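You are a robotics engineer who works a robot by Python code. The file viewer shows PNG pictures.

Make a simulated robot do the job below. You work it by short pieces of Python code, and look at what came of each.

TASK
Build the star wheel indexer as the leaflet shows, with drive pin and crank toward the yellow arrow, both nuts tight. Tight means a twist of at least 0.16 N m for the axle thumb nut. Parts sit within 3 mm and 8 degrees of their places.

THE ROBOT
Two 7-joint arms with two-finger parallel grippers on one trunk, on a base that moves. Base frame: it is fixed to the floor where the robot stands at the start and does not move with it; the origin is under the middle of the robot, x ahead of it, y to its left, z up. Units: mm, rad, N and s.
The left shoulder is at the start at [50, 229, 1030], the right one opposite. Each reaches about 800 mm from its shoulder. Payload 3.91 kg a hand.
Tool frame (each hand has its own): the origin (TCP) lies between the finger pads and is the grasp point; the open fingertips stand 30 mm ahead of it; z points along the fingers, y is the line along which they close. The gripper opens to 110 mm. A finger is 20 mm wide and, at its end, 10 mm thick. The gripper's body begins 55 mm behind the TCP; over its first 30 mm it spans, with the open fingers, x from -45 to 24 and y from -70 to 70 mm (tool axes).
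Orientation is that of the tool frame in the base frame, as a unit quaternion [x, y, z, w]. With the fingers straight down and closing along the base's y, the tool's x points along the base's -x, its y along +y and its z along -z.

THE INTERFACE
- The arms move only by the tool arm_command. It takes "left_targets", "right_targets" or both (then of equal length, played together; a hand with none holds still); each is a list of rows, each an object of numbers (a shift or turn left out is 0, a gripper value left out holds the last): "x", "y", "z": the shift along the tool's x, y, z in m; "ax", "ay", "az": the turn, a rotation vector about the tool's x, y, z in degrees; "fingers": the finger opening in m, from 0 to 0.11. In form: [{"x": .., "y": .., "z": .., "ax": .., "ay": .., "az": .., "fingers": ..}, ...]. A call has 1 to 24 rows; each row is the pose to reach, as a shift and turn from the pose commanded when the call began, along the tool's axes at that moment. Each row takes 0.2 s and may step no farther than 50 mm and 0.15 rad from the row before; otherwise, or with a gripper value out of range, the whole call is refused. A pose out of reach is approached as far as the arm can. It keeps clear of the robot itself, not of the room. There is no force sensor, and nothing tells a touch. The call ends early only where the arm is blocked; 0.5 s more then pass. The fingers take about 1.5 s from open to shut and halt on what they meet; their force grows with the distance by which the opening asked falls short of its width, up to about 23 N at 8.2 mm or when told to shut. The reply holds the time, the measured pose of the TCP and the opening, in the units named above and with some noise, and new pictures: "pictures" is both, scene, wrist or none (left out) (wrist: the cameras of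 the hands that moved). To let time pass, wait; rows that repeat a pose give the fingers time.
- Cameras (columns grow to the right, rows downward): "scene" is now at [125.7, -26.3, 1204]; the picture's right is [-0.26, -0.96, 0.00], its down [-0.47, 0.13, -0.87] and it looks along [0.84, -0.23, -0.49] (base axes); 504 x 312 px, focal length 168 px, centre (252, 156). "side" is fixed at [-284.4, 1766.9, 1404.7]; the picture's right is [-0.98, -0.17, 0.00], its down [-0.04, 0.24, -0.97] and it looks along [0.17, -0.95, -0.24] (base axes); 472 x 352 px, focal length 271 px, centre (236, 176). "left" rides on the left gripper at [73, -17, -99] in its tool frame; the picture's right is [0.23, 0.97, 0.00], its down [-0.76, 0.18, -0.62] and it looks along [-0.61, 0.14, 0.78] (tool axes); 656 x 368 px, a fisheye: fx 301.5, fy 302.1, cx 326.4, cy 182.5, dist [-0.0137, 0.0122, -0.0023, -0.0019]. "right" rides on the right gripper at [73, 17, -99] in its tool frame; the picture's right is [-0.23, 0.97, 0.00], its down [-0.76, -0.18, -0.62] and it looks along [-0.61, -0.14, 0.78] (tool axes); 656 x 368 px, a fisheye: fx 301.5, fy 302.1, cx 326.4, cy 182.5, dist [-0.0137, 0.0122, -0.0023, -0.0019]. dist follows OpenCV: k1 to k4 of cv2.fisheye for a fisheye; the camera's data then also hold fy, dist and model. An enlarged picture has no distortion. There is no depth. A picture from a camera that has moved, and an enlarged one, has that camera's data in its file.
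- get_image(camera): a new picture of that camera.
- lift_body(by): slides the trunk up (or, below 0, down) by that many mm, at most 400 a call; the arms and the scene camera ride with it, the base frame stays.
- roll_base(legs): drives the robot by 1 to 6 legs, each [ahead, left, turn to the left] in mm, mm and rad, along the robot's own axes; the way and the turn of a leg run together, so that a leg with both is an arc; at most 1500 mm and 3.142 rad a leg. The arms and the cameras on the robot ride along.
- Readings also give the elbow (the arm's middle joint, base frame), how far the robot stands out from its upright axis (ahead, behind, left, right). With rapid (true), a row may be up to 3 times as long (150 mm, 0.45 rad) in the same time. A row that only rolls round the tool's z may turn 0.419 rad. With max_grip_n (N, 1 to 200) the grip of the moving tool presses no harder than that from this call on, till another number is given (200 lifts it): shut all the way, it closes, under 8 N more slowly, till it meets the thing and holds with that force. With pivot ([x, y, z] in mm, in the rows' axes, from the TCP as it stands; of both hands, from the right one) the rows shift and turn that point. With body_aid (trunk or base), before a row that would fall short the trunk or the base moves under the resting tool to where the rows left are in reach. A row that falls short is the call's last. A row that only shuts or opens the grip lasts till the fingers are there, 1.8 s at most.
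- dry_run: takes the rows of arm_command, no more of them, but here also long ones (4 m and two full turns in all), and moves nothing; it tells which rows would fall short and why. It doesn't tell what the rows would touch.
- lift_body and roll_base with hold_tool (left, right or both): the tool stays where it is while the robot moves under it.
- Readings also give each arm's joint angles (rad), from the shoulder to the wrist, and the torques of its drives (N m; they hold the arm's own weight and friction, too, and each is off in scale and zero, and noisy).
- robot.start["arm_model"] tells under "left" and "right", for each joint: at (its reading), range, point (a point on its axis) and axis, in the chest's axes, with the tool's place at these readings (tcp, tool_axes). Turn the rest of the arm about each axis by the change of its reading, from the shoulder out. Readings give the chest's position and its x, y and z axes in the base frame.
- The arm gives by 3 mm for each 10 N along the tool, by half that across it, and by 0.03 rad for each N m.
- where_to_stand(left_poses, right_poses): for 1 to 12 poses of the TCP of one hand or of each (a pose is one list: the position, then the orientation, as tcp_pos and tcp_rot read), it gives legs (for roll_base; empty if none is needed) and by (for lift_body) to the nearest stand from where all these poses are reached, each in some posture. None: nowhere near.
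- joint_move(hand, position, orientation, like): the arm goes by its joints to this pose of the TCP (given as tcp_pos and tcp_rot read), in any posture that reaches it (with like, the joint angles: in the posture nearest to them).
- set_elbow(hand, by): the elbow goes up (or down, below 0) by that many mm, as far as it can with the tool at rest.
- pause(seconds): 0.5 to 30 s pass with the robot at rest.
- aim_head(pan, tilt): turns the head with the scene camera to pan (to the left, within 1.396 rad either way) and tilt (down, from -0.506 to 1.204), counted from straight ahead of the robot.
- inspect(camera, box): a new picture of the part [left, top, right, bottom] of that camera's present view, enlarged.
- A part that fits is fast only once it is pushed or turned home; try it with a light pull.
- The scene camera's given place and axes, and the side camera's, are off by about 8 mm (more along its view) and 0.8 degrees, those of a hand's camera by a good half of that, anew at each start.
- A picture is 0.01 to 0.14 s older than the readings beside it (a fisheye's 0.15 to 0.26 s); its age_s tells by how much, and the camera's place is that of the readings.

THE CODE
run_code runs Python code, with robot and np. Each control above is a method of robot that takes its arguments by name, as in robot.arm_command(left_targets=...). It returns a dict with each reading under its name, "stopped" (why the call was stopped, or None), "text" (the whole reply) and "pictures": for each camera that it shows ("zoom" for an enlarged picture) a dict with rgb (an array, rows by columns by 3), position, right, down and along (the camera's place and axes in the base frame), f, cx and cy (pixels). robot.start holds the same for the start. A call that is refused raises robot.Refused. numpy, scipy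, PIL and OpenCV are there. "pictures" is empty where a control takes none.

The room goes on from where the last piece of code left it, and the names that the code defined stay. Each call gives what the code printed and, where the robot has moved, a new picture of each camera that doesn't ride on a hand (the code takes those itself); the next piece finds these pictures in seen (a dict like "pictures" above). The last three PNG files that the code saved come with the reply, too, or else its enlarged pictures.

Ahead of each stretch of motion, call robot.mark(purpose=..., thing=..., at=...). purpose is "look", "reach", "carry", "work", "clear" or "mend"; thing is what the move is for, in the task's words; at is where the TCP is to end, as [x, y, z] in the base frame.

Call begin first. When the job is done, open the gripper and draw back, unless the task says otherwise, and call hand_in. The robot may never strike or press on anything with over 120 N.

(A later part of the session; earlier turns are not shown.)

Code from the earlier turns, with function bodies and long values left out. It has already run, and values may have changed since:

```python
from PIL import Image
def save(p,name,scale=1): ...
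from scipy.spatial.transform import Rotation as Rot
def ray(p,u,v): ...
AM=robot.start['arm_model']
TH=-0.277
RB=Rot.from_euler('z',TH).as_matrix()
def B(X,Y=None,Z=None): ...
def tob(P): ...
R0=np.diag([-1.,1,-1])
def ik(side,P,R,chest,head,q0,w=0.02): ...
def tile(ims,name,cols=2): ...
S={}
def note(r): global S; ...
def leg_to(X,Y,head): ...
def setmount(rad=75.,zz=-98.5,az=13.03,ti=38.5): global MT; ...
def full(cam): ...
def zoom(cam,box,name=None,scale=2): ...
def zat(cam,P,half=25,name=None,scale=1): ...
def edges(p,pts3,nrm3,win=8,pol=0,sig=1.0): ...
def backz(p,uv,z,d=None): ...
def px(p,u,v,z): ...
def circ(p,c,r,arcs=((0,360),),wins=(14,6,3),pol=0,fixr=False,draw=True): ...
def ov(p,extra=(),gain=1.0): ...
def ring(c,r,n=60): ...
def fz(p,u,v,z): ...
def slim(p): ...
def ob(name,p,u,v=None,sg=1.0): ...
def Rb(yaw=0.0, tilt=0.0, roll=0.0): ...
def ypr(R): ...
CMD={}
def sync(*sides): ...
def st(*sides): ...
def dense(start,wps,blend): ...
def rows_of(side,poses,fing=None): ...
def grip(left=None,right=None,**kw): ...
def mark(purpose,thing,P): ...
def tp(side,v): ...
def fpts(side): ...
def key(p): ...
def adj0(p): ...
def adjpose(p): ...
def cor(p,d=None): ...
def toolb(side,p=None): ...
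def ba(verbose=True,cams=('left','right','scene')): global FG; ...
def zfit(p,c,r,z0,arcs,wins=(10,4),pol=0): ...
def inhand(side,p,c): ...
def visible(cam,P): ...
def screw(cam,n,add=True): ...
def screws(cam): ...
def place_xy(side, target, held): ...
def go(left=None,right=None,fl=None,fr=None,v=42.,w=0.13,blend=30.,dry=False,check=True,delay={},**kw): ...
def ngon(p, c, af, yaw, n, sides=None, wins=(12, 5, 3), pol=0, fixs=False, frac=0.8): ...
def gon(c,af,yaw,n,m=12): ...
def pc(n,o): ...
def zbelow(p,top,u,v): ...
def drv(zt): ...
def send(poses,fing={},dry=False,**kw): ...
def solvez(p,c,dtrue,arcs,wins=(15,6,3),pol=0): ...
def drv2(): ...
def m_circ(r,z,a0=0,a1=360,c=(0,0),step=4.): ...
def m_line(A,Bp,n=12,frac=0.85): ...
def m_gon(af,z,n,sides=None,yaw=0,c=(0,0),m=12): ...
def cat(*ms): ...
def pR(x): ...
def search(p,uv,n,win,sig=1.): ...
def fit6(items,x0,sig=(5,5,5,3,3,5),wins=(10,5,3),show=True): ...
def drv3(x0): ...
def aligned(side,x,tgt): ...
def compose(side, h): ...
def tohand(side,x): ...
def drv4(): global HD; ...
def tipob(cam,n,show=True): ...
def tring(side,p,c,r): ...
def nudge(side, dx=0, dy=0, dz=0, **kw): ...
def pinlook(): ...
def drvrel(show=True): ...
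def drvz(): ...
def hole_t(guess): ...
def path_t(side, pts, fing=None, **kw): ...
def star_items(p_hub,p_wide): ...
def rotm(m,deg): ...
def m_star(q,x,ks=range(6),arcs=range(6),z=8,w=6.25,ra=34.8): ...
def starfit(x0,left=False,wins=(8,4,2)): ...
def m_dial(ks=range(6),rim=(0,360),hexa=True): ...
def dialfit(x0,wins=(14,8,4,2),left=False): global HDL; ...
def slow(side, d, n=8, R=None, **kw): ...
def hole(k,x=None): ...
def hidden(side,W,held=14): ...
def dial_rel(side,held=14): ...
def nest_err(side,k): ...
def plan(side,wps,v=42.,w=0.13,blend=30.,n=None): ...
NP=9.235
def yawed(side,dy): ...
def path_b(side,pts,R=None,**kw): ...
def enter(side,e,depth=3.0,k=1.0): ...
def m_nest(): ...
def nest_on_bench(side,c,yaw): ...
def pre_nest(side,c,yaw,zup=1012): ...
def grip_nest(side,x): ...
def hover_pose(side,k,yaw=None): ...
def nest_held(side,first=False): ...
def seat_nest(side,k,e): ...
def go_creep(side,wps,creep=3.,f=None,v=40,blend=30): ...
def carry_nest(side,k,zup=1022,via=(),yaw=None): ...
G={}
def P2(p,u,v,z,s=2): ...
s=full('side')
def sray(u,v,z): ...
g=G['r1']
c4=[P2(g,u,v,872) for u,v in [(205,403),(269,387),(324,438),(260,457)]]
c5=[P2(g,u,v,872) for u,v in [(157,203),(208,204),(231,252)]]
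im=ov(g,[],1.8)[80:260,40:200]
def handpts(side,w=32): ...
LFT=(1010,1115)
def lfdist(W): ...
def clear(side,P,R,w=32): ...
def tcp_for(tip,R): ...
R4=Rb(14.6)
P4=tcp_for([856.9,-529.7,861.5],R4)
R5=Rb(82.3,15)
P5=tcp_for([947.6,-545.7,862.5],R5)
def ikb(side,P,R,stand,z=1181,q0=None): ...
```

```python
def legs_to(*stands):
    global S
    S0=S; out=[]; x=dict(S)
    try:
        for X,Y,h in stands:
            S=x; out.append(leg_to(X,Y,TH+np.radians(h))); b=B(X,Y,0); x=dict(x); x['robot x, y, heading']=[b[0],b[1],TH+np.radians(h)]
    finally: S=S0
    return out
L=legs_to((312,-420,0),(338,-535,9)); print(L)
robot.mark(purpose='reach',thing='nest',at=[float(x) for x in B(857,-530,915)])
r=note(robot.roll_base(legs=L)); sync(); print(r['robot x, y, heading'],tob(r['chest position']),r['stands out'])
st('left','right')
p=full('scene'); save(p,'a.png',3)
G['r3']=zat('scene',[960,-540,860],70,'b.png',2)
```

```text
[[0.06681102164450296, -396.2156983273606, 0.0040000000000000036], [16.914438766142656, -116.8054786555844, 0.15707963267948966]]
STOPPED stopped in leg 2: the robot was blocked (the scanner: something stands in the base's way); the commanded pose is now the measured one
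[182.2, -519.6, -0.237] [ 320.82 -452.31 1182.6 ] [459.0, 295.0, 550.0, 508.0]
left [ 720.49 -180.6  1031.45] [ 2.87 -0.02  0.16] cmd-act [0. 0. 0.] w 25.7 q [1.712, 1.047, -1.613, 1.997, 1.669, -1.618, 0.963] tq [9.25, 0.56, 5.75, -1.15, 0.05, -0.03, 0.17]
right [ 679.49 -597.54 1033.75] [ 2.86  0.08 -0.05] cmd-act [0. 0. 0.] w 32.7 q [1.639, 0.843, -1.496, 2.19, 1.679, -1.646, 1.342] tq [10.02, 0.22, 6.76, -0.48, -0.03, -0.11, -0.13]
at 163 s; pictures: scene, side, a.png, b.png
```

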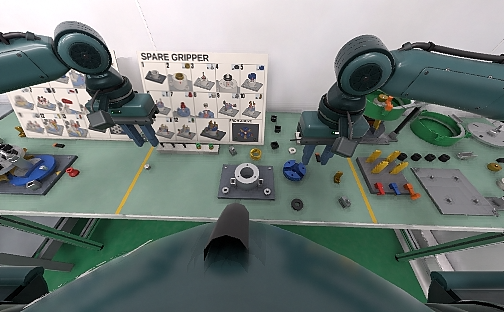

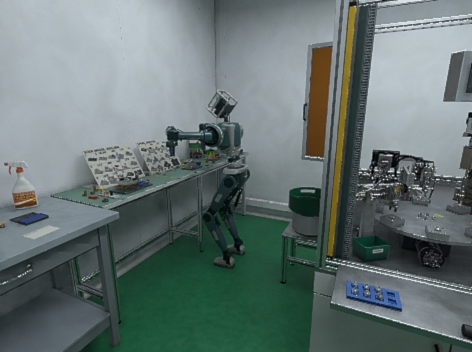

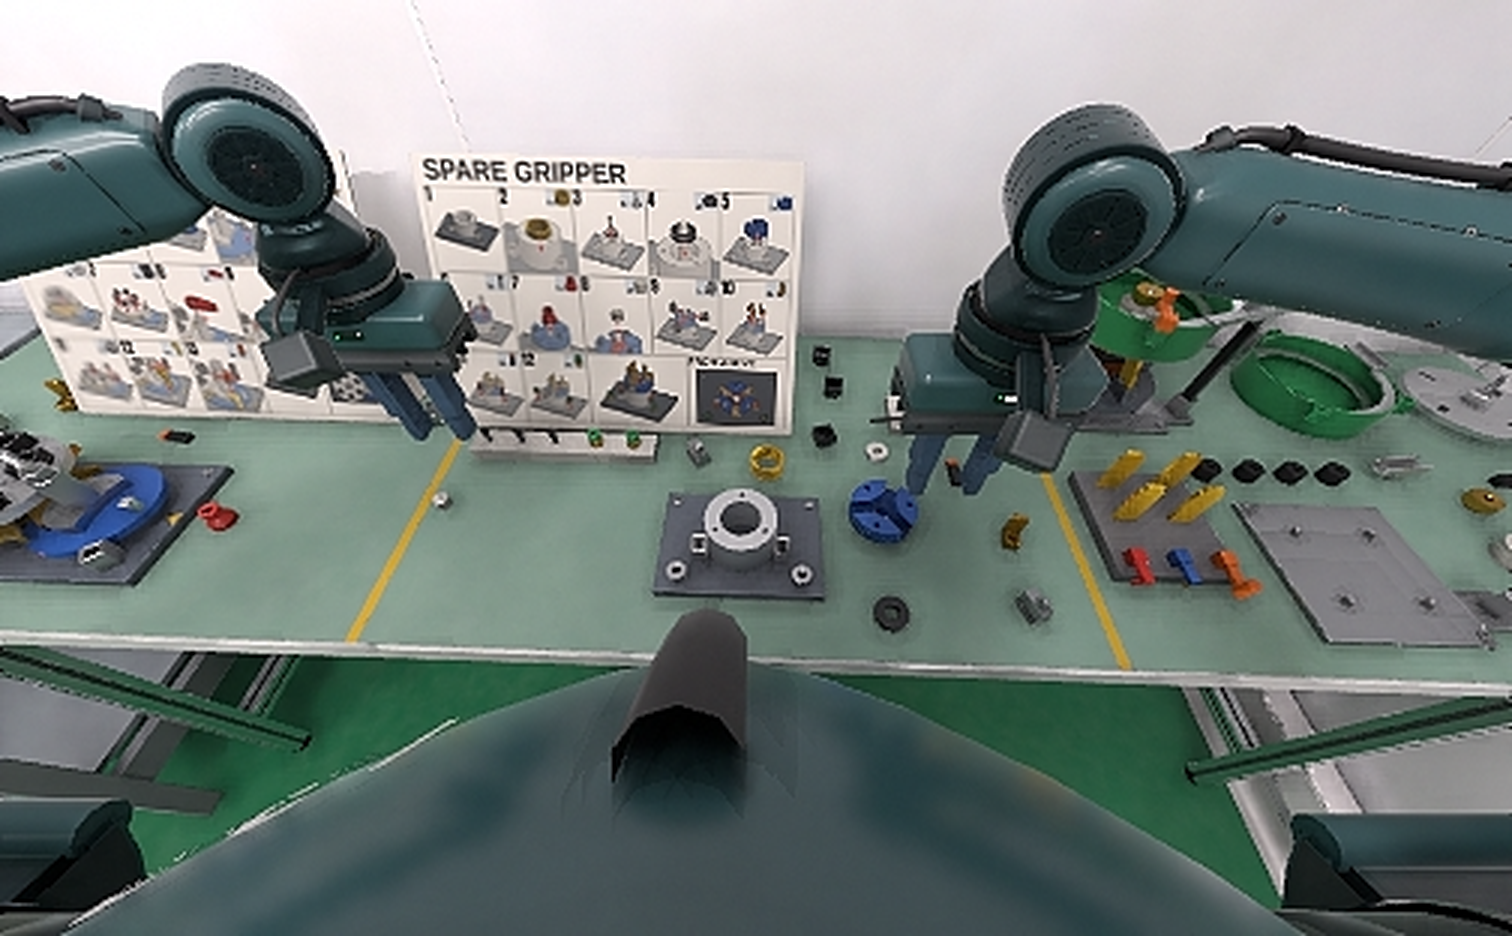

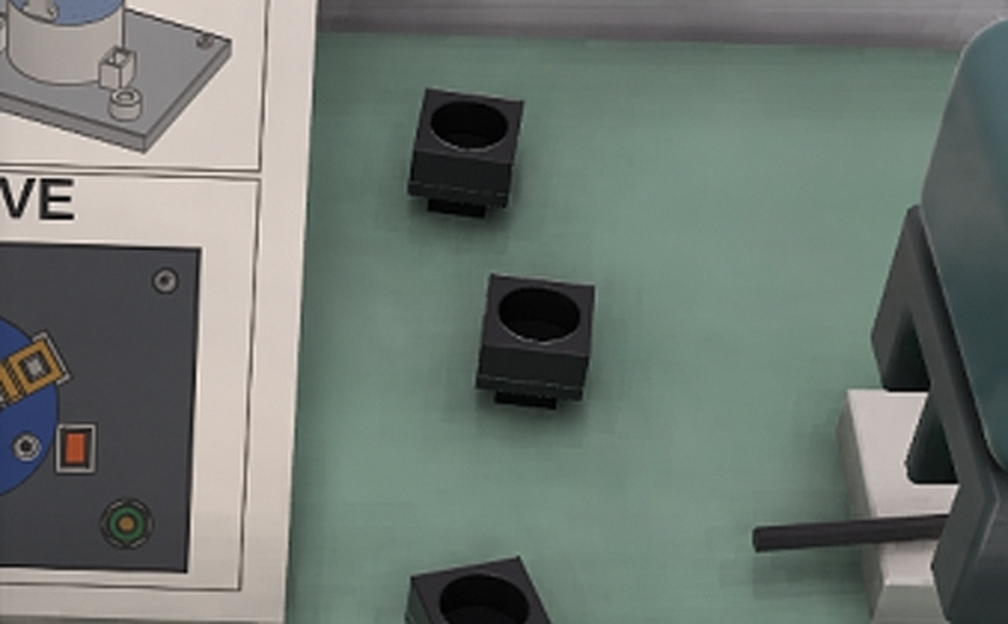

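```python
def nfit(cam,c,yaw,half=26,sides=None,wins=(14,8,5,3)):
    p=zat(cam,[c[0],c[1],868],half); x=fit6([(p,cat(m_circ(NP,13.8,step=8),m_gon(24,13.8,4,sides)))],[c[0],c[1],858,0,0,yaw],sig=(5,5,0.3,1e-3,1e-3,15),wins=wins); return x,p
g=G['r3']; print(P2(g,469,124,872),P2(g,539,314,872),P2(g,484,605,872),'wall',P2(g,600,40,850.5),'lf foot',P2(g,287,620,850.5))
c6=P2(g,469,124,872); c5=P2(g,539,314,872); c4=P2(g,484,605,872)
x6,p6=nfit('scene',c6,-5); x5,p5=nfit('scene',c5,-7); x4,p4=nfit('scene',c4,15)
# leaflet's top right corner
pt=zoom('scene',[235,35,301,76],'b.png',2); G['lft']=pt
tile([ov(p,[],1.8) for p in(p6,p5,p4)],'a.png')
pr=full('right'); pl=full('left'); tile([pl,pr],'c.png',1)
```

```text
[1013.7  -533.46  872.  ] [ 946.91 -546.19  872.  ] [ 856.98 -529.51  872.  ] wall [1077.21 -572.47  850.5 ] lf foot [ 870.68 -490.39  850.5 ]
pose [1013.43 -533.46  857.99   -0.      0.     -9.37] ['0.31/0.96']
pose [ 946.93 -546.18  858.      0.      0.     -7.01] ['0.36/0.95']
pose [ 856.64 -529.43  857.99   -0.      0.     16.24] ['0.32/0.96']
at 163 s; pictures: b.png, a.png, c.png
```

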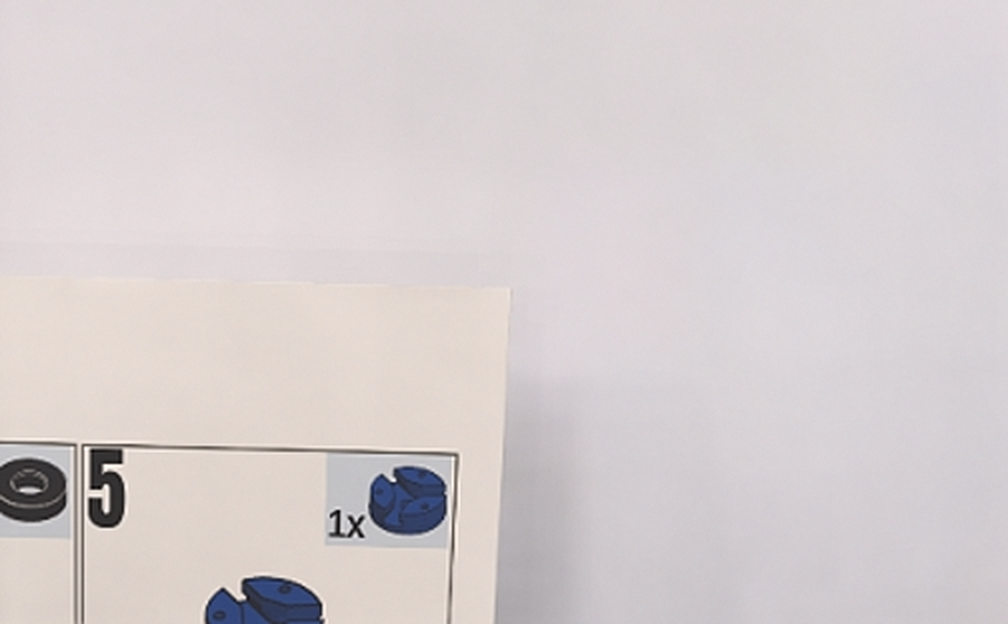

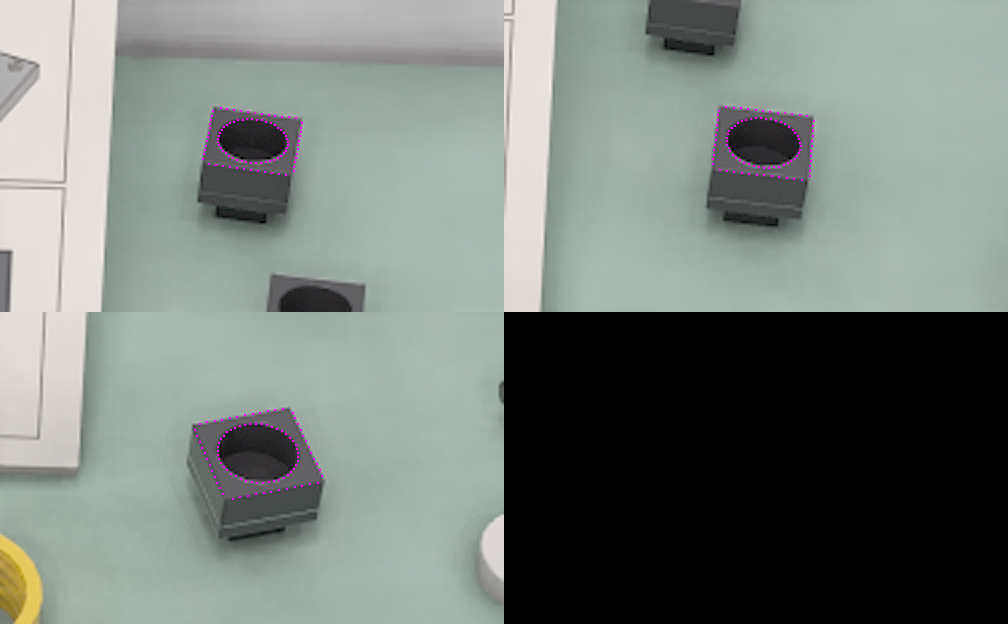

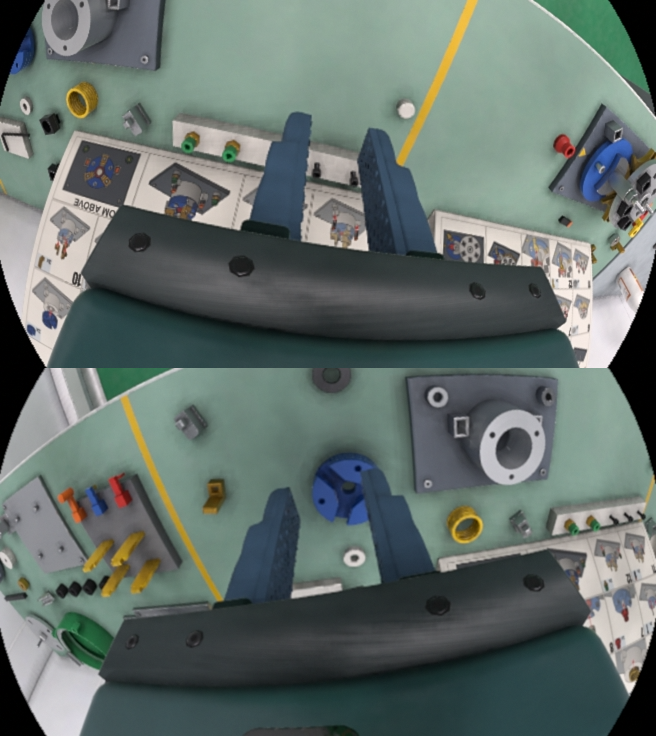

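```python
def ony(p,u,v,Y,s=2):
    o,d=ray(cor(p),u/s,v/s); return o+d*(Y-o[1])/d[1]
A=ony(G['r1'],95,437,-492); Bq=ony(G['r1'],207,0,-492); print(A,Bq,np.degrees(np.arctan2(Bq[0]-A[0],Bq[2]-A[2])))
o,d=ray(cor(G['lft']),511/2,289/2); n=np.cross(Bq-A,[0,1,0]); t=(A-o)@n/(d@n); print('top corner',o+d*t)
o,d=ray(cor(G['r3']),318/2,0); t=(A-o)@n/(d@n); print('edge',o+d*t)
stand=(320.8,-452.3,2.3)
for t in (15,20,25,30):
    for r in (-10,-15,-20,10,15,20):
        R6=Rb(80.6,t,r); P6=tcp_for([1013.4,-533.5,862],R6); c=clear('right',P6,R6,34)
        if c['wall']>0: print(t,r,c,*ikb('right',P6,R6,stand,1182,np.array([1.3,.4,-1.4,1.1,1.5,-1.3,-.6])))
for t in (0,8,12):
    R4=Rb(15.5,t); P4=tcp_for([856.8,-529.5,861.5],R4); print('L',t,clear('left',P4,R4),*ikb('left',P4,R4,stand,1182))
R5=Rb(83,12); P5=tcp_for([947,-546,862.5],R5); print('R',clear('right',P5,R5),*ikb('right',P5,R5,stand,1182,np.array([1.3,.4,-1.4,1.1,1.5,-1.3,-.6])))
zat('scene',[810,-1030,860],60,'a.png',2);
```

```text
[ 867.83 -492.    851.48] [ 937.57 -492.    967.89] 30.927623545286885
top corner [1023.53 -489.07 1111.35]
edge [ 934.61 -489.6   962.95]
15 -10 {'leaf': np.float64(5.2), 'at': [-45.0, 72.0, -70.0], 'wall': np.float64(2.2), 'low': np.float64(924.6)} [ 1.31  0.07 -1.2   0.42  1.29 -1.19 -1.05] 0.0 0.39 [ 682. -671. 1109.]
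15 -15 {'leaf': np.float64(1.9), 'at': [-45.0, 72.0, -70.0], 'wall': np.float64(10.9), 'low': np.float64(917.1)} [ 1.27  0.18 -1.25  0.68  1.22 -1.13 -0.88] 0.0 0.59 [ 677. -705. 1096.]
15 -20 {'leaf': np.float64(0.0), 'at': [-45.0, 72.0, -70.0], 'wall': np.float64(19.9), 'low': np.float64(909.2)} [ 1.23  0.25 -1.25  0.84  1.11 -1.09 -0.75] 0.0 0.65 [ 672. -725. 1086.]
20 -10 {'leaf': np.float64(11.1), 'at': [-45.0, 72.0, -55.0], 'wall': np.float64(3.7), 'low': np.float64(920.7)} [ 1.28  0.14 -1.17  0.51  1.34 -1.16 -1.06] 0.0 0.48 [ 679. -692. 1100.]
20 -15 {'leaf': np.float64(7.5), 'at': [-45.0, 72.0, -55.0], 'wall': np.float64(12.4), 'low': np.float64(913.4)} [ 1.23  0.23 -1.2   0.73  1.26 -1.09 -0.9 ] 0.0 0.63 [ 673. -720. 1087.]
20 -20 {'leaf': np.float64(5.3), 'at': [-45.0, 72.0, -55.0], 'wall': np.float64(21.5), 'low': np.float64(905.7)} [ 1.19  0.29 -1.2   0.88  1.14 -1.04 -0.77] 0.0 0.69 [ 666. -738. 1077.]
25 -10 {'leaf': np.float64(16.7), 'at': [-45.0, 72.0, -55.0], 'wall': np.float64(5.2), 'low': np.float64(916.4)} [ 1.24  0.19 -1.12  0.56  1.38 -1.13 -1.09] 0.0 0.53 [ 676. -707. 1090.]
25 -15 {'leaf': np.float64(12.4), 'at': [-45.0, 72.0, -55.0], 'wall': np.float64(14.0), 'low': np.float64(909.4)} [ 1.19  0.27 -1.14  0.77  1.29 -1.06 -0.94] 0.0 0.67 [ 668. -732. 1078.]
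25 -20 {'leaf': np.float64(8.2), 'at': [-45.0, 72.0, -55.0], 'wall': np.float64(23.1), 'low': np.float64(901.9)} [ 1.15  0.32 -1.15  0.91  1.18 -0.99 -0.81] 0.0 0.72 [ 660. -749. 1068.]
30 -10 {'leaf': np.float64(23.5), 'at': [-45.0, 72.0, -55.0], 'wall': np.float64(6.7), 'low': np.float64(908.7)} [ 1.2   0.22 -1.05  0.6   1.41 -1.11 -1.13] 0.0 0.56 [ 671. -718. 1081.]
30 -15 {'leaf': np.float64(18.6), 'at': [-45.0, 72.0, -55.0], 'wall': np.float64(15.6), 'low': np.float64(905.0)} [ 1.15  0.3  -1.07  0.79  1.33 -1.02 -0.98] 0.0 0.7 [ 662. -742. 1068.]
30 -20 {'leaf': np.float64(13.6), 'at': [-45.0, 72.0, -55.0], 'wall': np.float64(24.7), 'low': np.float64(897.8)} [ 1.11  0.35 -1.08  0.93  1.22 -0.95 -0.85] 0.0 0.75 [ 654. -757. 1058.]
L 0 {'leaf': np.float64(13.6), 'at': [-11.0, 26.0, 30.0], 'wall': np.float64(154.6), 'low': np.float64(946.5)} [ 1.35 -0.27 -1.54  0.64  1.38 -1.46  1.15] 0.0 0.13 [ 652. -313. 1120.]
L 8 {'leaf': np.float64(14.2), 'at': [-11.0, 26.0, 30.0], 'wall': np.float64(166.4), 'low': np.float64(942.3)} [ 1.35 -0.21 -1.58  0.85  1.25 -1.42  1.32] 0.0 0.2 [ 657. -293. 1117.]
L 12 {'leaf': np.float64(14.6), 'at': [-11.0, 26.0, 30.0], 'wall': np.float64(172.6), 'low': np.float64(939.7)} [ 1.35 -0.19 -1.59  0.93  1.17 -1.42  1.39] 0.0 0.21 [ 658. -287. 1115.]
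R {'leaf': np.float64(23.7), 'at': [-45.0, 36.0, -55.0], 'wall': np.float64(52.3), 'low': np.float64(940.7)} [ 1.32  0.27 -1.38  0.8   1.48 -1.35 -0.92] 0.0 0.65 [ 677. -731. 1109.]
at 163 s; pictures: a.png
```

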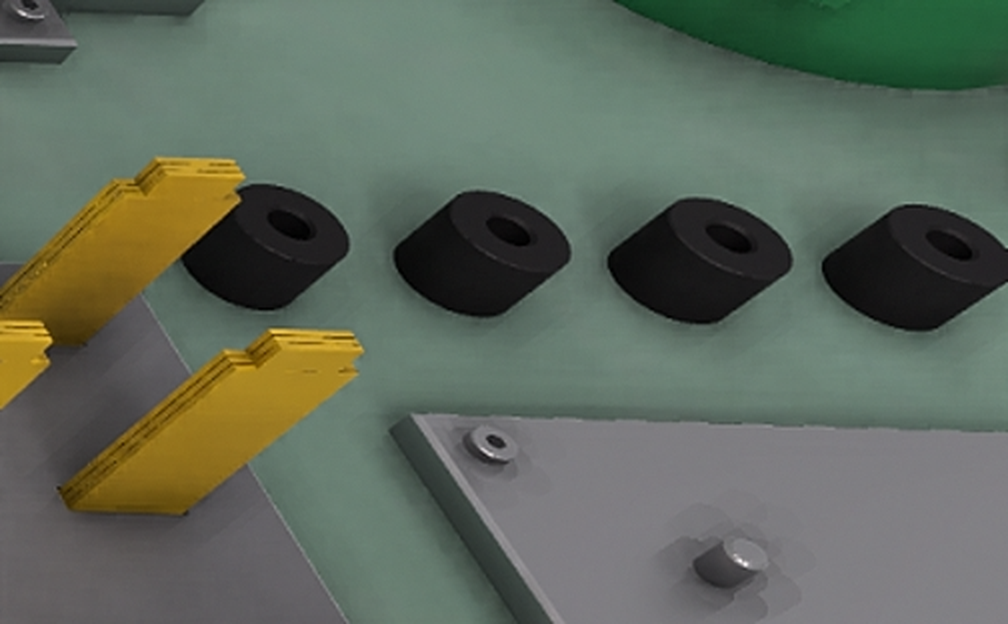

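```python
LFT=(1023.5,1111.4)
pn=full('scene'); po=dict(pn); po['position']=G['gap']['position']; Rz=Rot.from_euler('z',-0.281+0.237).as_matrix()
for k in('right','down','along'): po[k]=Rz@np.array(pn[k])
def plane(p,a,b):
    o,d1=ray(cor(p),*a); _,d2=ray(cor(p),*b); n=np.cross(d1,d2); return o,n/np.linalg.norm(n)
o,n=plane(pn,(412/3,0),(468/3,155/3))
for uv in((808/3,1),(802/3,150/3)):
    o2,d=ray(cor(po),*uv); print(o2+d*((o-o2)@n/(d@n)))
def Rr(yaw,tilt,roll): return Rot.from_euler('z',yaw,degrees=True).as_matrix()@Rot.from_euler('x',roll,degrees=True).as_matrix()@Rot.from_euler('y',-tilt,degrees=True).as_matrix()@R0
for t in (25,30,35):
    for r in (0,-8,-12,-16):
        R6=Rr(80.6,t,r); P6=tcp_for([1013.4,-533.5,862],R6); c=clear('right',P6,R6,34)
        print(t,r,c,*ikb('right',P6,R6,stand,1182,np.array([1.3,.4,-1.4,1.1,1.5,-1.3,-.6])))
zoom('side',[200,125,260,170],'a.png',2);
```

```text
[1090.3   -93.76 1225.84]
[1076.2   -97.15 1102.41]
25 0 {'leaf': np.float64(24.3), 'at': [-45.0, 72.0, -55.0], 'wall': np.float64(-11.2), 'low': np.float64(925.0)} [ 1.35  0.01 -1.21  0.13  1.62 -1.25 -1.35] 15.3 0.1 [ 684. -652. 1122.]
25 -8 {'leaf': np.float64(21.9), 'at': [-45.0, 72.0, -55.0], 'wall': np.float64(2.7), 'low': np.float64(918.2)} [ 1.28  0.11 -1.07  0.39  1.4  -1.18 -1.26] 0.0 0.35 [ 680. -684. 1101.]
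25 -12 {'leaf': np.float64(20.9), 'at': [-45.0, 72.0, -55.0], 'wall': np.float64(10.0), 'low': np.float64(912.5)} [ 1.23  0.21 -1.12  0.61  1.37 -1.11 -1.15] 0.0 0.58 [ 674. -714. 1087.]
25 -16 {'leaf': np.float64(20.1), 'at': [-45.0, 72.0, -55.0], 'wall': np.float64(17.6), 'low': np.float64(906.5)} [ 1.19  0.27 -1.13  0.75  1.31 -1.06 -1.08] 0.0 0.67 [ 668. -732. 1078.]
30 0 {'leaf': np.float64(32.4), 'at': [-45.0, 72.0, -55.0], 'wall': np.float64(-9.9), 'low': np.float64(913.3)} [ 1.33  0.04 -1.14  0.13  1.65 -1.24 -1.41] 13.8 0.1 [ 683. -660. 1117.]
30 -8 {'leaf': np.float64(30.2), 'at': [-45.0, 72.0, -55.0], 'wall': np.float64(4.0), 'low': np.float64(910.0)} [ 1.24  0.14 -1.    0.41  1.44 -1.16 -1.32] 0.0 0.38 [ 677. -695. 1093.]
30 -12 {'leaf': np.float64(29.2), 'at': [-45.0, 72.0, -55.0], 'wall': np.float64(11.4), 'low': np.float64(907.3)} [ 1.19  0.23 -1.05  0.62  1.41 -1.1  -1.23] 0.0 0.58 [ 670. -721. 1078.]
30 -16 {'leaf': np.float64(28.4), 'at': [-45.0, 72.0, -55.0], 'wall': np.float64(19.0), 'low': np.float64(901.4)} [ 1.15  0.29 -1.06  0.75  1.36 -1.04 -1.17] 0.0 0.69 [ 663. -739. 1069.]
35 0 {'leaf': np.float64(40.5), 'at': [-45.0, 72.0, -55.0], 'wall': np.float64(-8.5), 'low': np.float64(901.2)} [ 1.31  0.06 -1.08  0.13  1.69 -1.24 -1.47] 13.0 0.1 [ 682. -668. 1112.]
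35 -8 {'leaf': np.float64(38.4), 'at': [-45.0, 72.0, -55.0], 'wall': np.float64(5.3), 'low': np.float64(898.1)} [ 1.21  0.16 -0.92  0.41  1.47 -1.16 -1.39] 0.0 0.37 [ 674. -700. 1085.]
35 -12 {'leaf': np.float64(37.5), 'at': [-45.0, 72.0, -55.0], 'wall': np.float64(12.6), 'low': np.float64(895.9)} [ 1.16  0.24 -0.96  0.61  1.45 -1.09 -1.32] 0.0 0.57 [ 666. -725. 1070.]
35 -16 {'leaf': np.float64(36.6), 'at': [-45.0, 72.0, -55.0], 'wall': np.float64(18.7), 'low': np.float64(893.4)} [ 1.12  0.29 -0.97  0.74  1.41 -1.03 -1.27] 0.0 0.69 [ 659. -742. 1059.]
at 163 s; pictures: a.png
```

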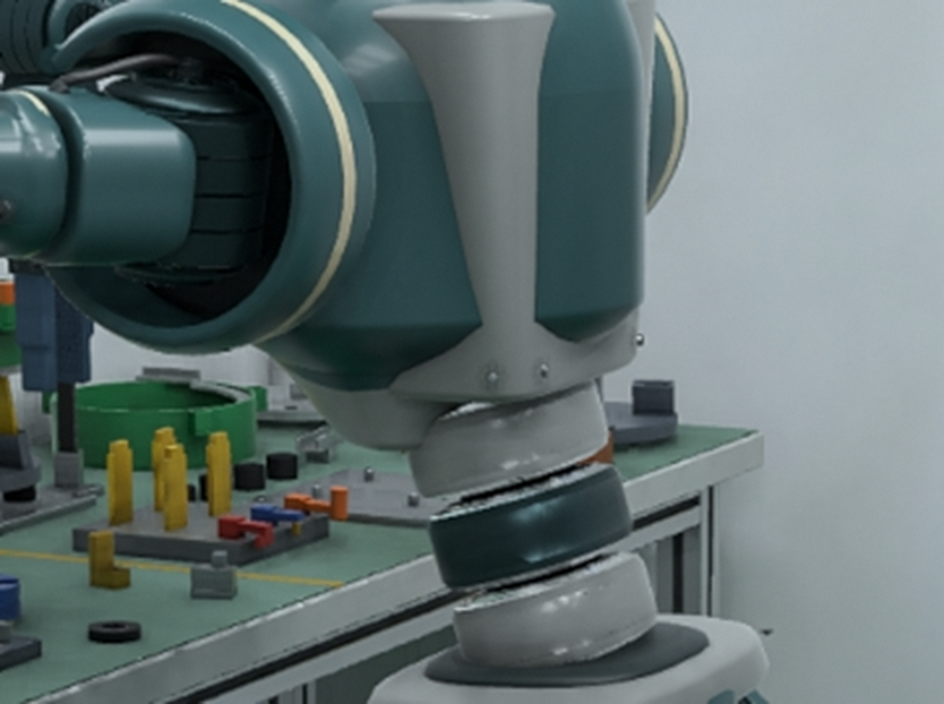

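```python
OBST={'gbody':(705,-435,42,906),'gplate':(707,-432,105,876),'blue':(750,-591,42,882),'spring':(810,-455,22,880),'block':(908,-658,52,867),'n5':(947,-546,17,872),'n4':(857,-529.5,17,872),'gjaw':(830,-378,20,882),'strip':(828,-215,22,885),'strip2':(828,-280,22,885),'strip3':(828,-150,22,885),'cap':(762,-95,12,868),'bjaw':(730,-735,22,895),'posts':(790,-900,70,945),'feeder':(960,-900,110,1060)}
def obsd(W,skip=()):
    best=(1e9,None)
    for k,(x,y,r,top) in OBST.items():
        if k in skip: continue
        d=np.hypot(np.maximum(np.hypot(W[:,0]-x,W[:,1]-y)-r,0),np.maximum(W[:,2]-top,0)).min()
        if d<best[0]: best=(round(float(d),1),k)
    return best
def pathclear(side,wps,w=34,skip=(),v=20,blend=30):
    ps=plan(side,wps,v,0.06,blend,plan(side,wps,v,0.06,blend)); H=handpts(side,w); L=[];O=[];Wl=[];Z=[]
    for P,R in ps:
        W=P+H@R.T; L.append(lfdist(W).min()); O.append(obsd(W,skip)); Wl.append(1074-W[:,0].max()); Z.append(W[:,2].min())
    print('leaflet %.1f wall %.1f obst %s lowest %.1f'%(min(L),min(Wl),min(O),min(Z)))
R6=Rr(80.6,23,-15); C6=np.array([1013.4,-533.5,866]); P6=C6-R6@[0,0,27]; pre6=P6-R6@[0,0,22]
wps=[(P6-R6@[0,0,95]+[-45,-15,0],R6),(P6-R6@[0,0,55],None),(pre6,None)]
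pathclear('right',wps+[(P6,None)])
print(go(right=wps,dry=True))
Rs=Rr(65,23,-15); Ps=np.array([705,-280,866])-Rs@[0,0,27]
print(obsd(Ps+handpts('right')@Rs.T),*ikb('right',Ps,Rs,stand,1182,np.array([1.3,.4,-1.4,1.1,1.5,-1.3,-.6])))
print(*ikb('right',[705,-280,892],Rb(-25),(347,293,-1),1182))
```

```text
leaflet 16.0 wall 14.2 obst (14.3, 'n5') lowest 852.2
dry: every row is in reach
None
(24.1, 'gplate') [ 1.22 -0.05 -1.66  1.67  0.77 -1.38  0.65] 0.0 0.35 [ 667. -632. 1074.]
[ 0.67  1.51 -0.94  1.5   1.55 -1.3   0.39] 0.0 0.71 [ 418. -246. 1163.]
at 163 s; pictures: scene, side
```

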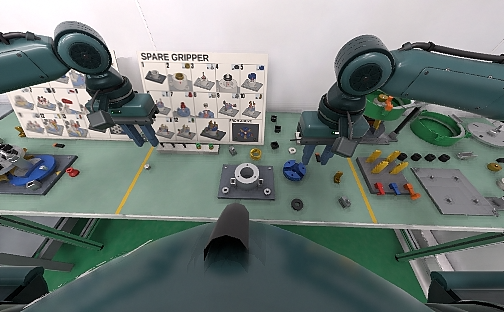

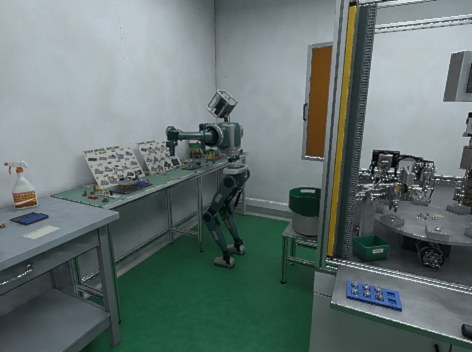

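```python
mark('reach','nest',P6)
go(right=wps,fr=(33,0.3),v=40,blend=30); st('right')
x6h,p=nest_on_bench('right',x6[:2],x6[5])
print('rel',inhand('right',p,np.r_[x6h[:2],866]))
tile([ov(p,[],1.8),full('right')],'a.png')
zat('scene',[990,-550,920],110,'b.png',2);
```

```text
right [ 998.85 -549.33  908.31] [ 87.17  22.16 -16.39] cmd-act [-0.1  -1.16  1.25] w 32.7 q [1.337, 0.319, -1.445, 0.801, 1.56, -1.009, -1.012] tq [16.16, 0.66, 5.9, 1.29, 0.04, 0.35, -0.05]
pose [1015.61 -531.54  856.72   -0.      0.     -8.79] ['0.22/0.86']
rel [-1.26 -2.17 48.8 ]
at 167 s; pictures: scene, side, a.png, b.png
```

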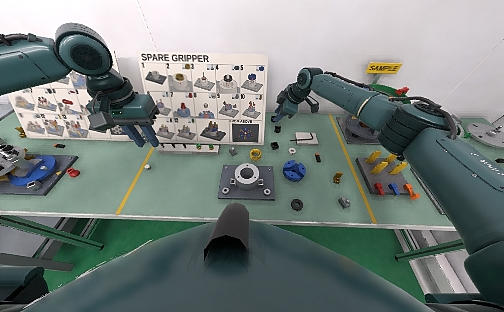

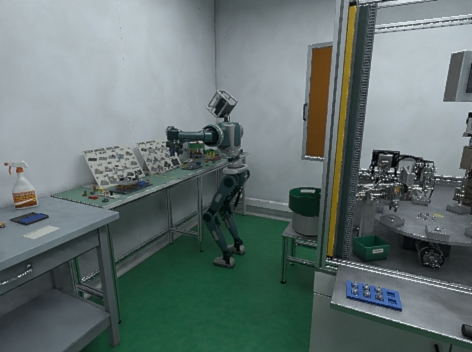

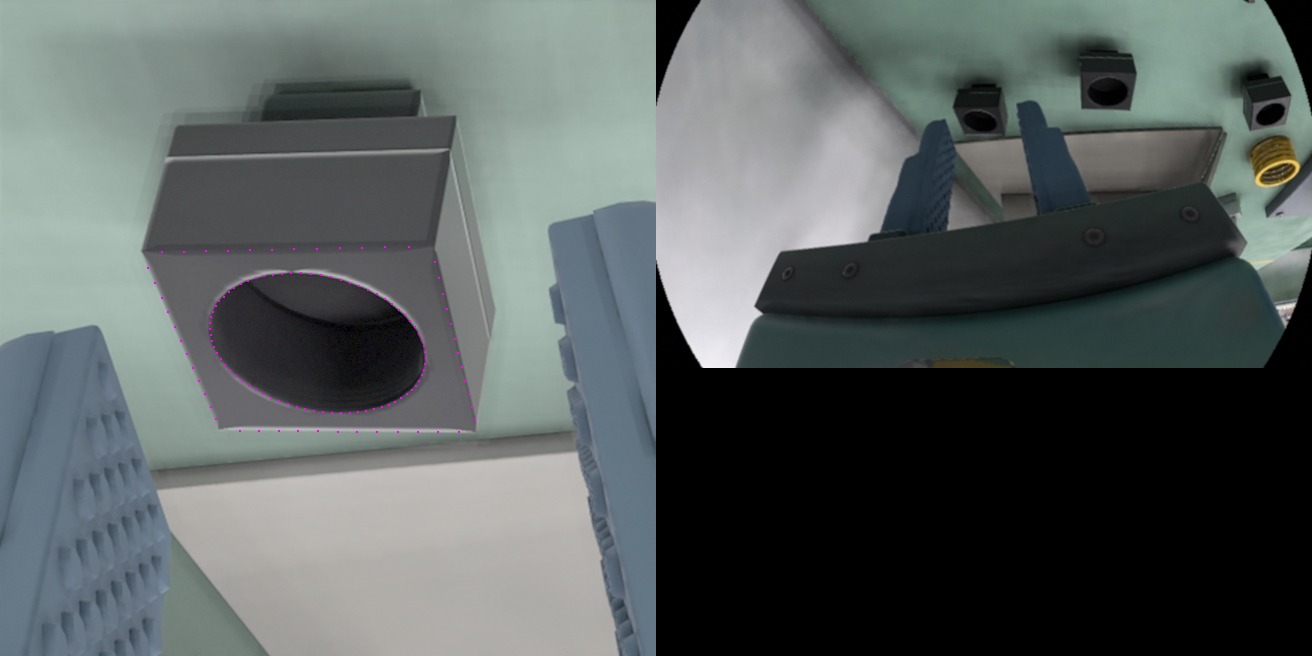

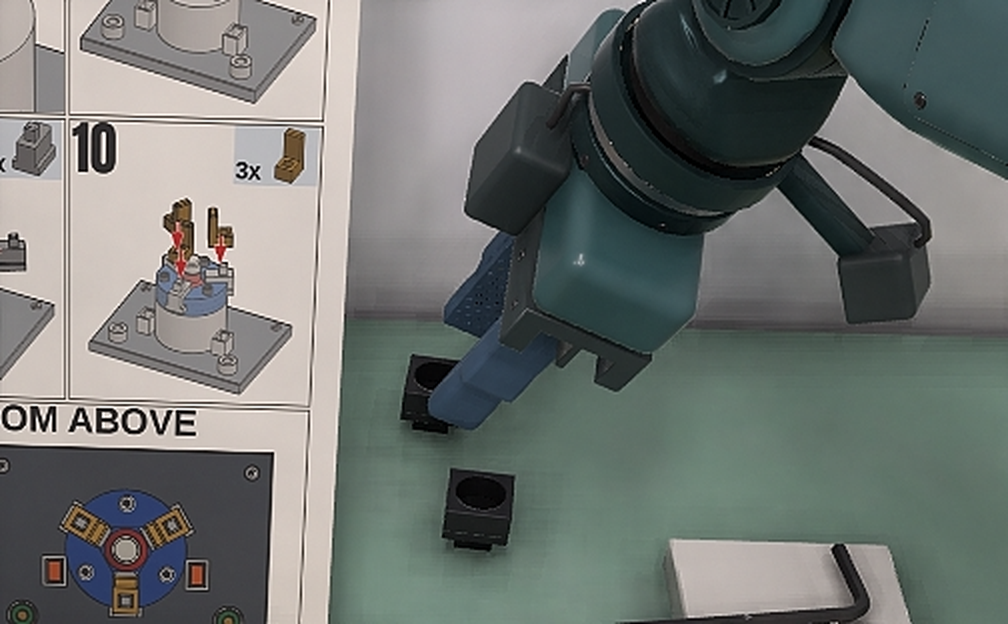

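```python
rel=inhand('right',p,np.r_[x6h[:2],x6h[2]+8.6]); print(rel)
P,R=CMD['right']; d=rel-[0,0,27]
go(right=[(P+R@[d[0],d[1],d[2]*0.3],None),(P+R@d,None)],v=8,blend=3); st('right')
p=zat('right',tp('right',[0,0,24]),24); x=fit6([(p,m_nest())],x6h,sig=(3,3,1,1e-3,1e-3,2),wins=(14,8,4,2)); print(inhand('right',p,np.r_[x[:2],x[2]+8]))
print('lowest',(lambda PR:(PR[0]+handpts('right',33)@PR[1].T)[:,2].min())(toolb('right')))
ps=zat('scene',[1013,-534,870],35)
tile([ov(p,[],1.8),ov(ps,[],1.5)],'a.png')
```

```text
[-1.  -2.  49.4]
right [1007.82 -542.53  889.19] [ 87.04  22.24 -16.34] cmd-act [-0.42  0.42  1.35] w 32.7 q [1.311, 0.232, -1.428, 0.651, 1.571, -0.988, -1.091] tq [16.02, 0.88, 4.82, 1.53, 0.02, 0.36, -0.08]
pose [1014.08 -533.14  857.98   -0.      0.     -9.07] ['0.40/0.38']
[-0.2   1.54 25.76]
lowest 851.4764740566496
at 169 s; pictures: scene, side, a.png
```

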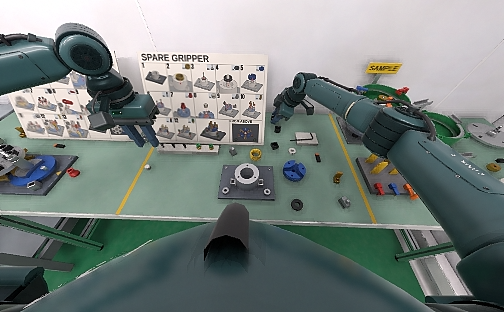

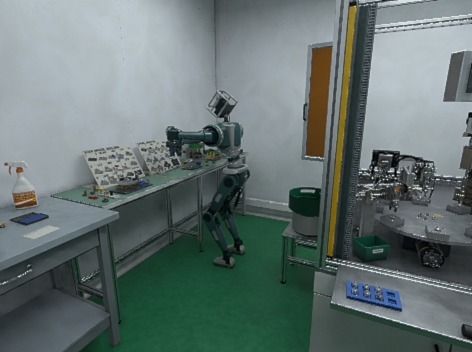

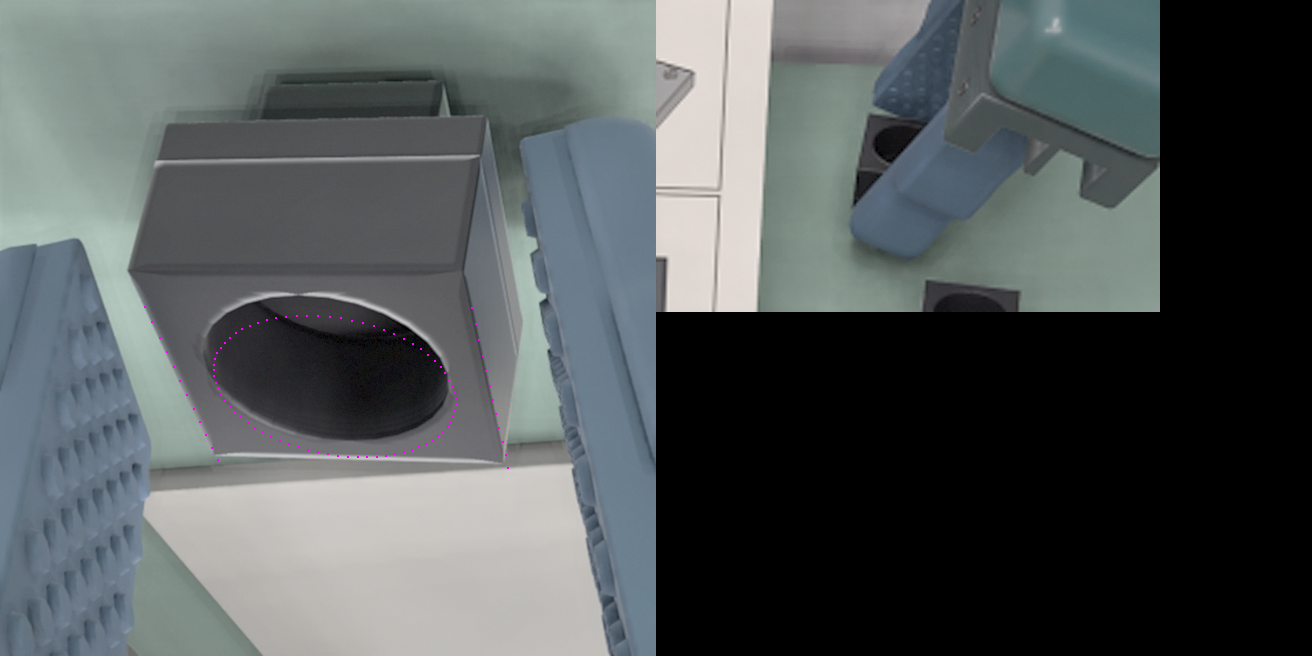

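```python
p['ov']=[]; x=fit6([(p,m_nest())],x6[:6]+[1,-1,0,0,0,0],sig=(3,3,1,1e-3,1e-3,2),wins=(35,25,14,8,4,2)); rel=inhand('right',p,np.r_[x[:2],x[2]+8]); print(rel)
if abs(rel[1])<1.6:
    grip(right=0,max_grip_n=12); st('right')
    p2=zat('right',tp('right',[0,0,24]),24); 
    tile([ov(p,[],1.8),ov(p2,[],1.8)],'a.png')
else: tile([ov(p,[],1.8)],'a.png')
```

```text
pose [1014.14 -534.8   857.52   -0.      0.     -8.73] ['0.24/0.94']
[ 1.51  1.35 25.61]
right [1007.85 -542.56  889.17] [ 87.05  22.21 -16.38] cmd-act [-0.45  0.45  1.38] w 26.1 q [1.311, 0.234, -1.428, 0.651, 1.569, -0.988, -1.089] tq [16.27, 0.32, 4.89, 1.46, 0.14, 0.24, -0.09]
at 170 s; pictures: scene, side, a.png
```

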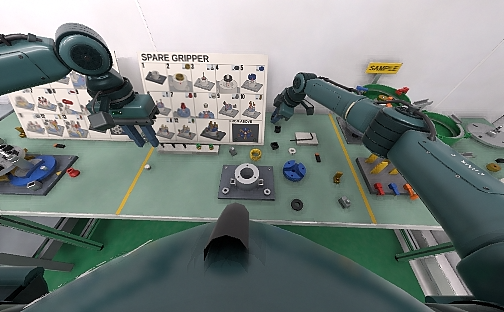

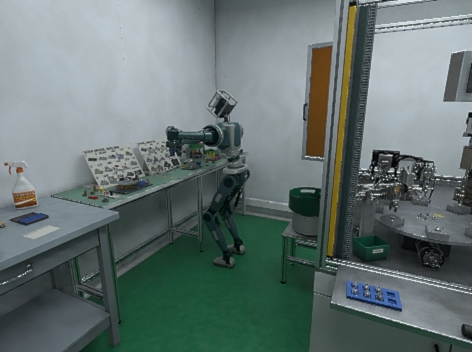

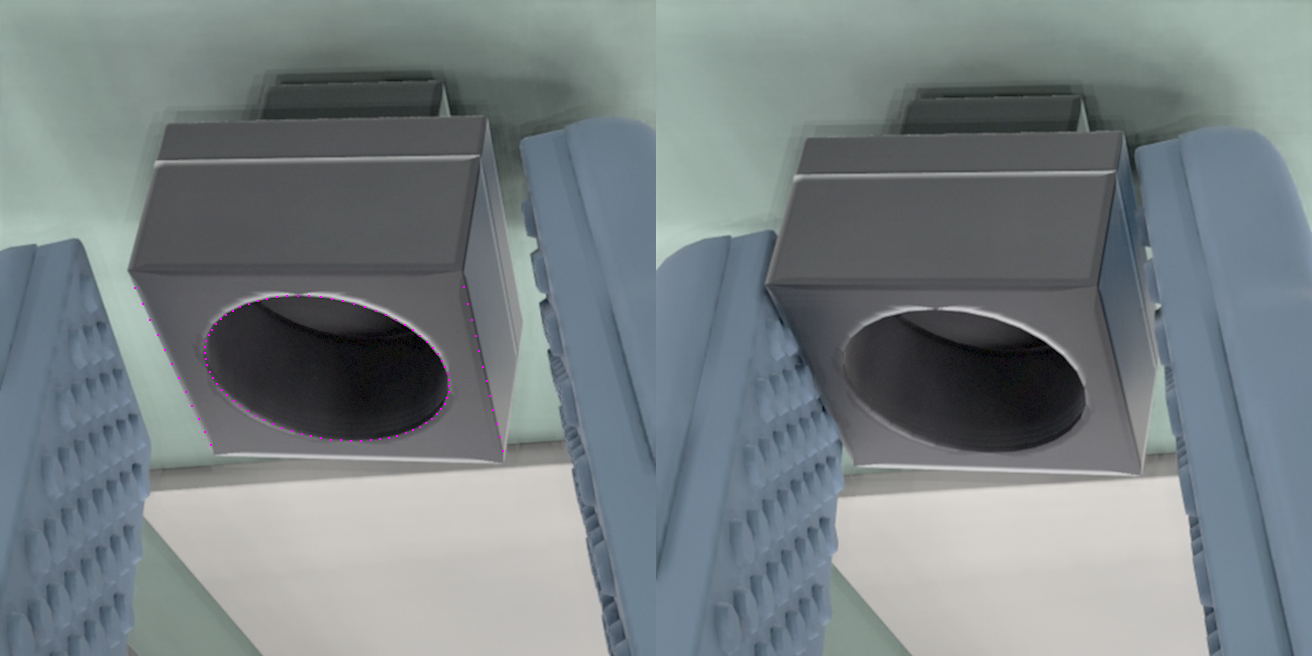

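```python
from scipy.spatial import cKDTree
p2['ov']=[]; xh=fit6([(p2,m_nest())],x,sig=(3,3,1,2,2,2),wins=(25,14,8,4,2)); H6=tohand('right',xh); P0,R0_=toolb('right'); zgr=CMD['right'][0][2]
P,R=CMD['right']; Rs=Rot.from_euler('z',-16,degrees=True).as_matrix()@R
Ps=np.array([705,-285,0])-Rs@H6[0]; Ps[2]=zgr
wps=[(P-R@[0,0,45],None),(P-R@[0,0,75]+[-60,-10,5],None),([800,-520,985],None),([Ps[0],Ps[1]-25,985],Rs),(Ps+[0,0,30],None),(Ps+[0,0,3],None)]
pathclear('right',wps,26)
Lh=CMD['left'][0]+handpts('left',26)@CMD['left'][1].T; tr=cKDTree(Lh)
print('to left hand',min(tr.query(P_+handpts('right',26)@R_.T)[0].min() for P_,R_ in plan('right',wps,20,.06,30,plan('right',wps,20,.06,30))))
print(plan('right',wps,42,.13,30)); go(right=wps,dry=True,check=False)
```

```text
pose [1015.54 -534.54  858.32   -0.05    0.4    -8.78] ['0.26/0.91']
leaflet 17.6 wall 14.2 obst (20.4, 'n5') lowest 856.8
to left hand 49.93877239171827
18
dry: every row is in reach
at 170 s; pictures: scene, side
```

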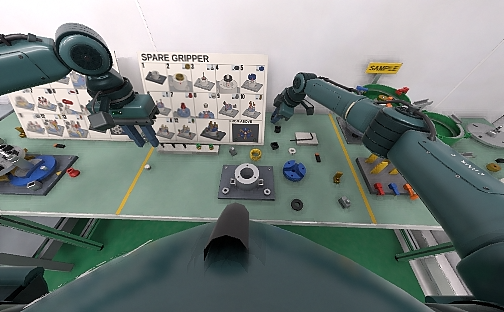

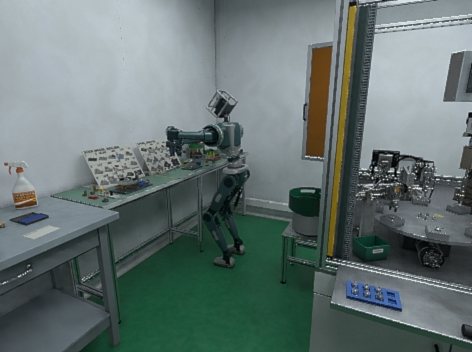

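```python
mark('carry','nest',Ps)
go(right=wps,v=40,blend=25); st('right')
p=zat('right',tp('right',[0,0,24]),24); xh=fit6([(p,m_nest())],compose('right',H6),sig=(3,3,3,8,8,5),wins=(25,14,8,4,2))
ps=zat('scene',[705,-285,870],35)
tile([ov(p,[],1.8),ov(ps,[],1.5)],'a.png')
```

```text
Traceback (most recent call last):
  File "code123", line 3, in <module>
    go(right=wps,v=40,blend=25); st('right')
    ~~^^^^^^^^^^^^^^^^^^^^^^^^^
  File "code31", line 11, in go
    if dm<165 and check: raise RuntimeError('hands %.0f apart'%dm)
                         ^^^^^^^^^^^^^^^^^^^^^^^^^^^^^^^^^^^^^^^^^
RuntimeError: hands 113 apart
at 170 s; pictures: scene, side
```

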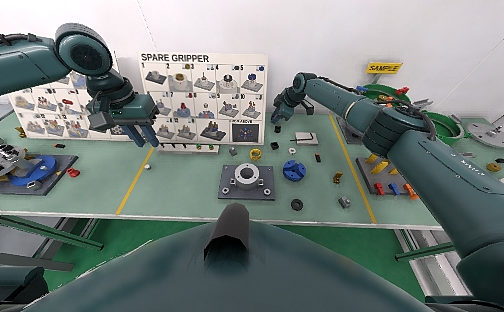

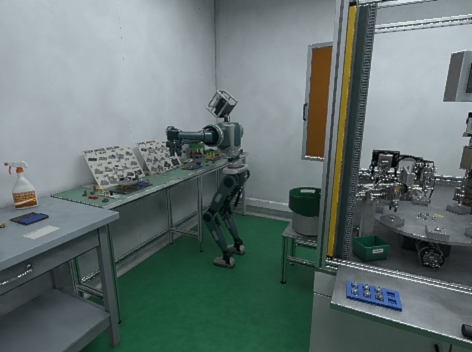

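```python
mark('carry','nest',Ps)
go(right=wps,v=40,blend=25,check=False); st('right')
p=zat('right',tp('right',[0,0,24]),24); xh=fit6([(p,m_nest())],compose('right',H6),sig=(3,3,3,8,8,5),wins=(25,14,8,4,2))
ps=zat('scene',[705,-285,870],35)
tile([ov(p,[],1.8),ov(ps,[],1.5)],'a.png')
```

```text
right [ 695.3  -288.57  892.73] [ 71.06  22.31 -16.15] cmd-act [ 0.17 -2.01  0.81] w 26.1 q [1.312, -0.051, -1.73, 1.682, 0.836, -1.311, 0.707] tq [11.0, -0.84, 7.67, 1.85, -0.56, 0.03, -0.11]
pose [ 705.01 -282.52  861.59    0.4     0.58  -26.37] ['0.28/0.86']
at 173 s; pictures: scene, side, a.png
```

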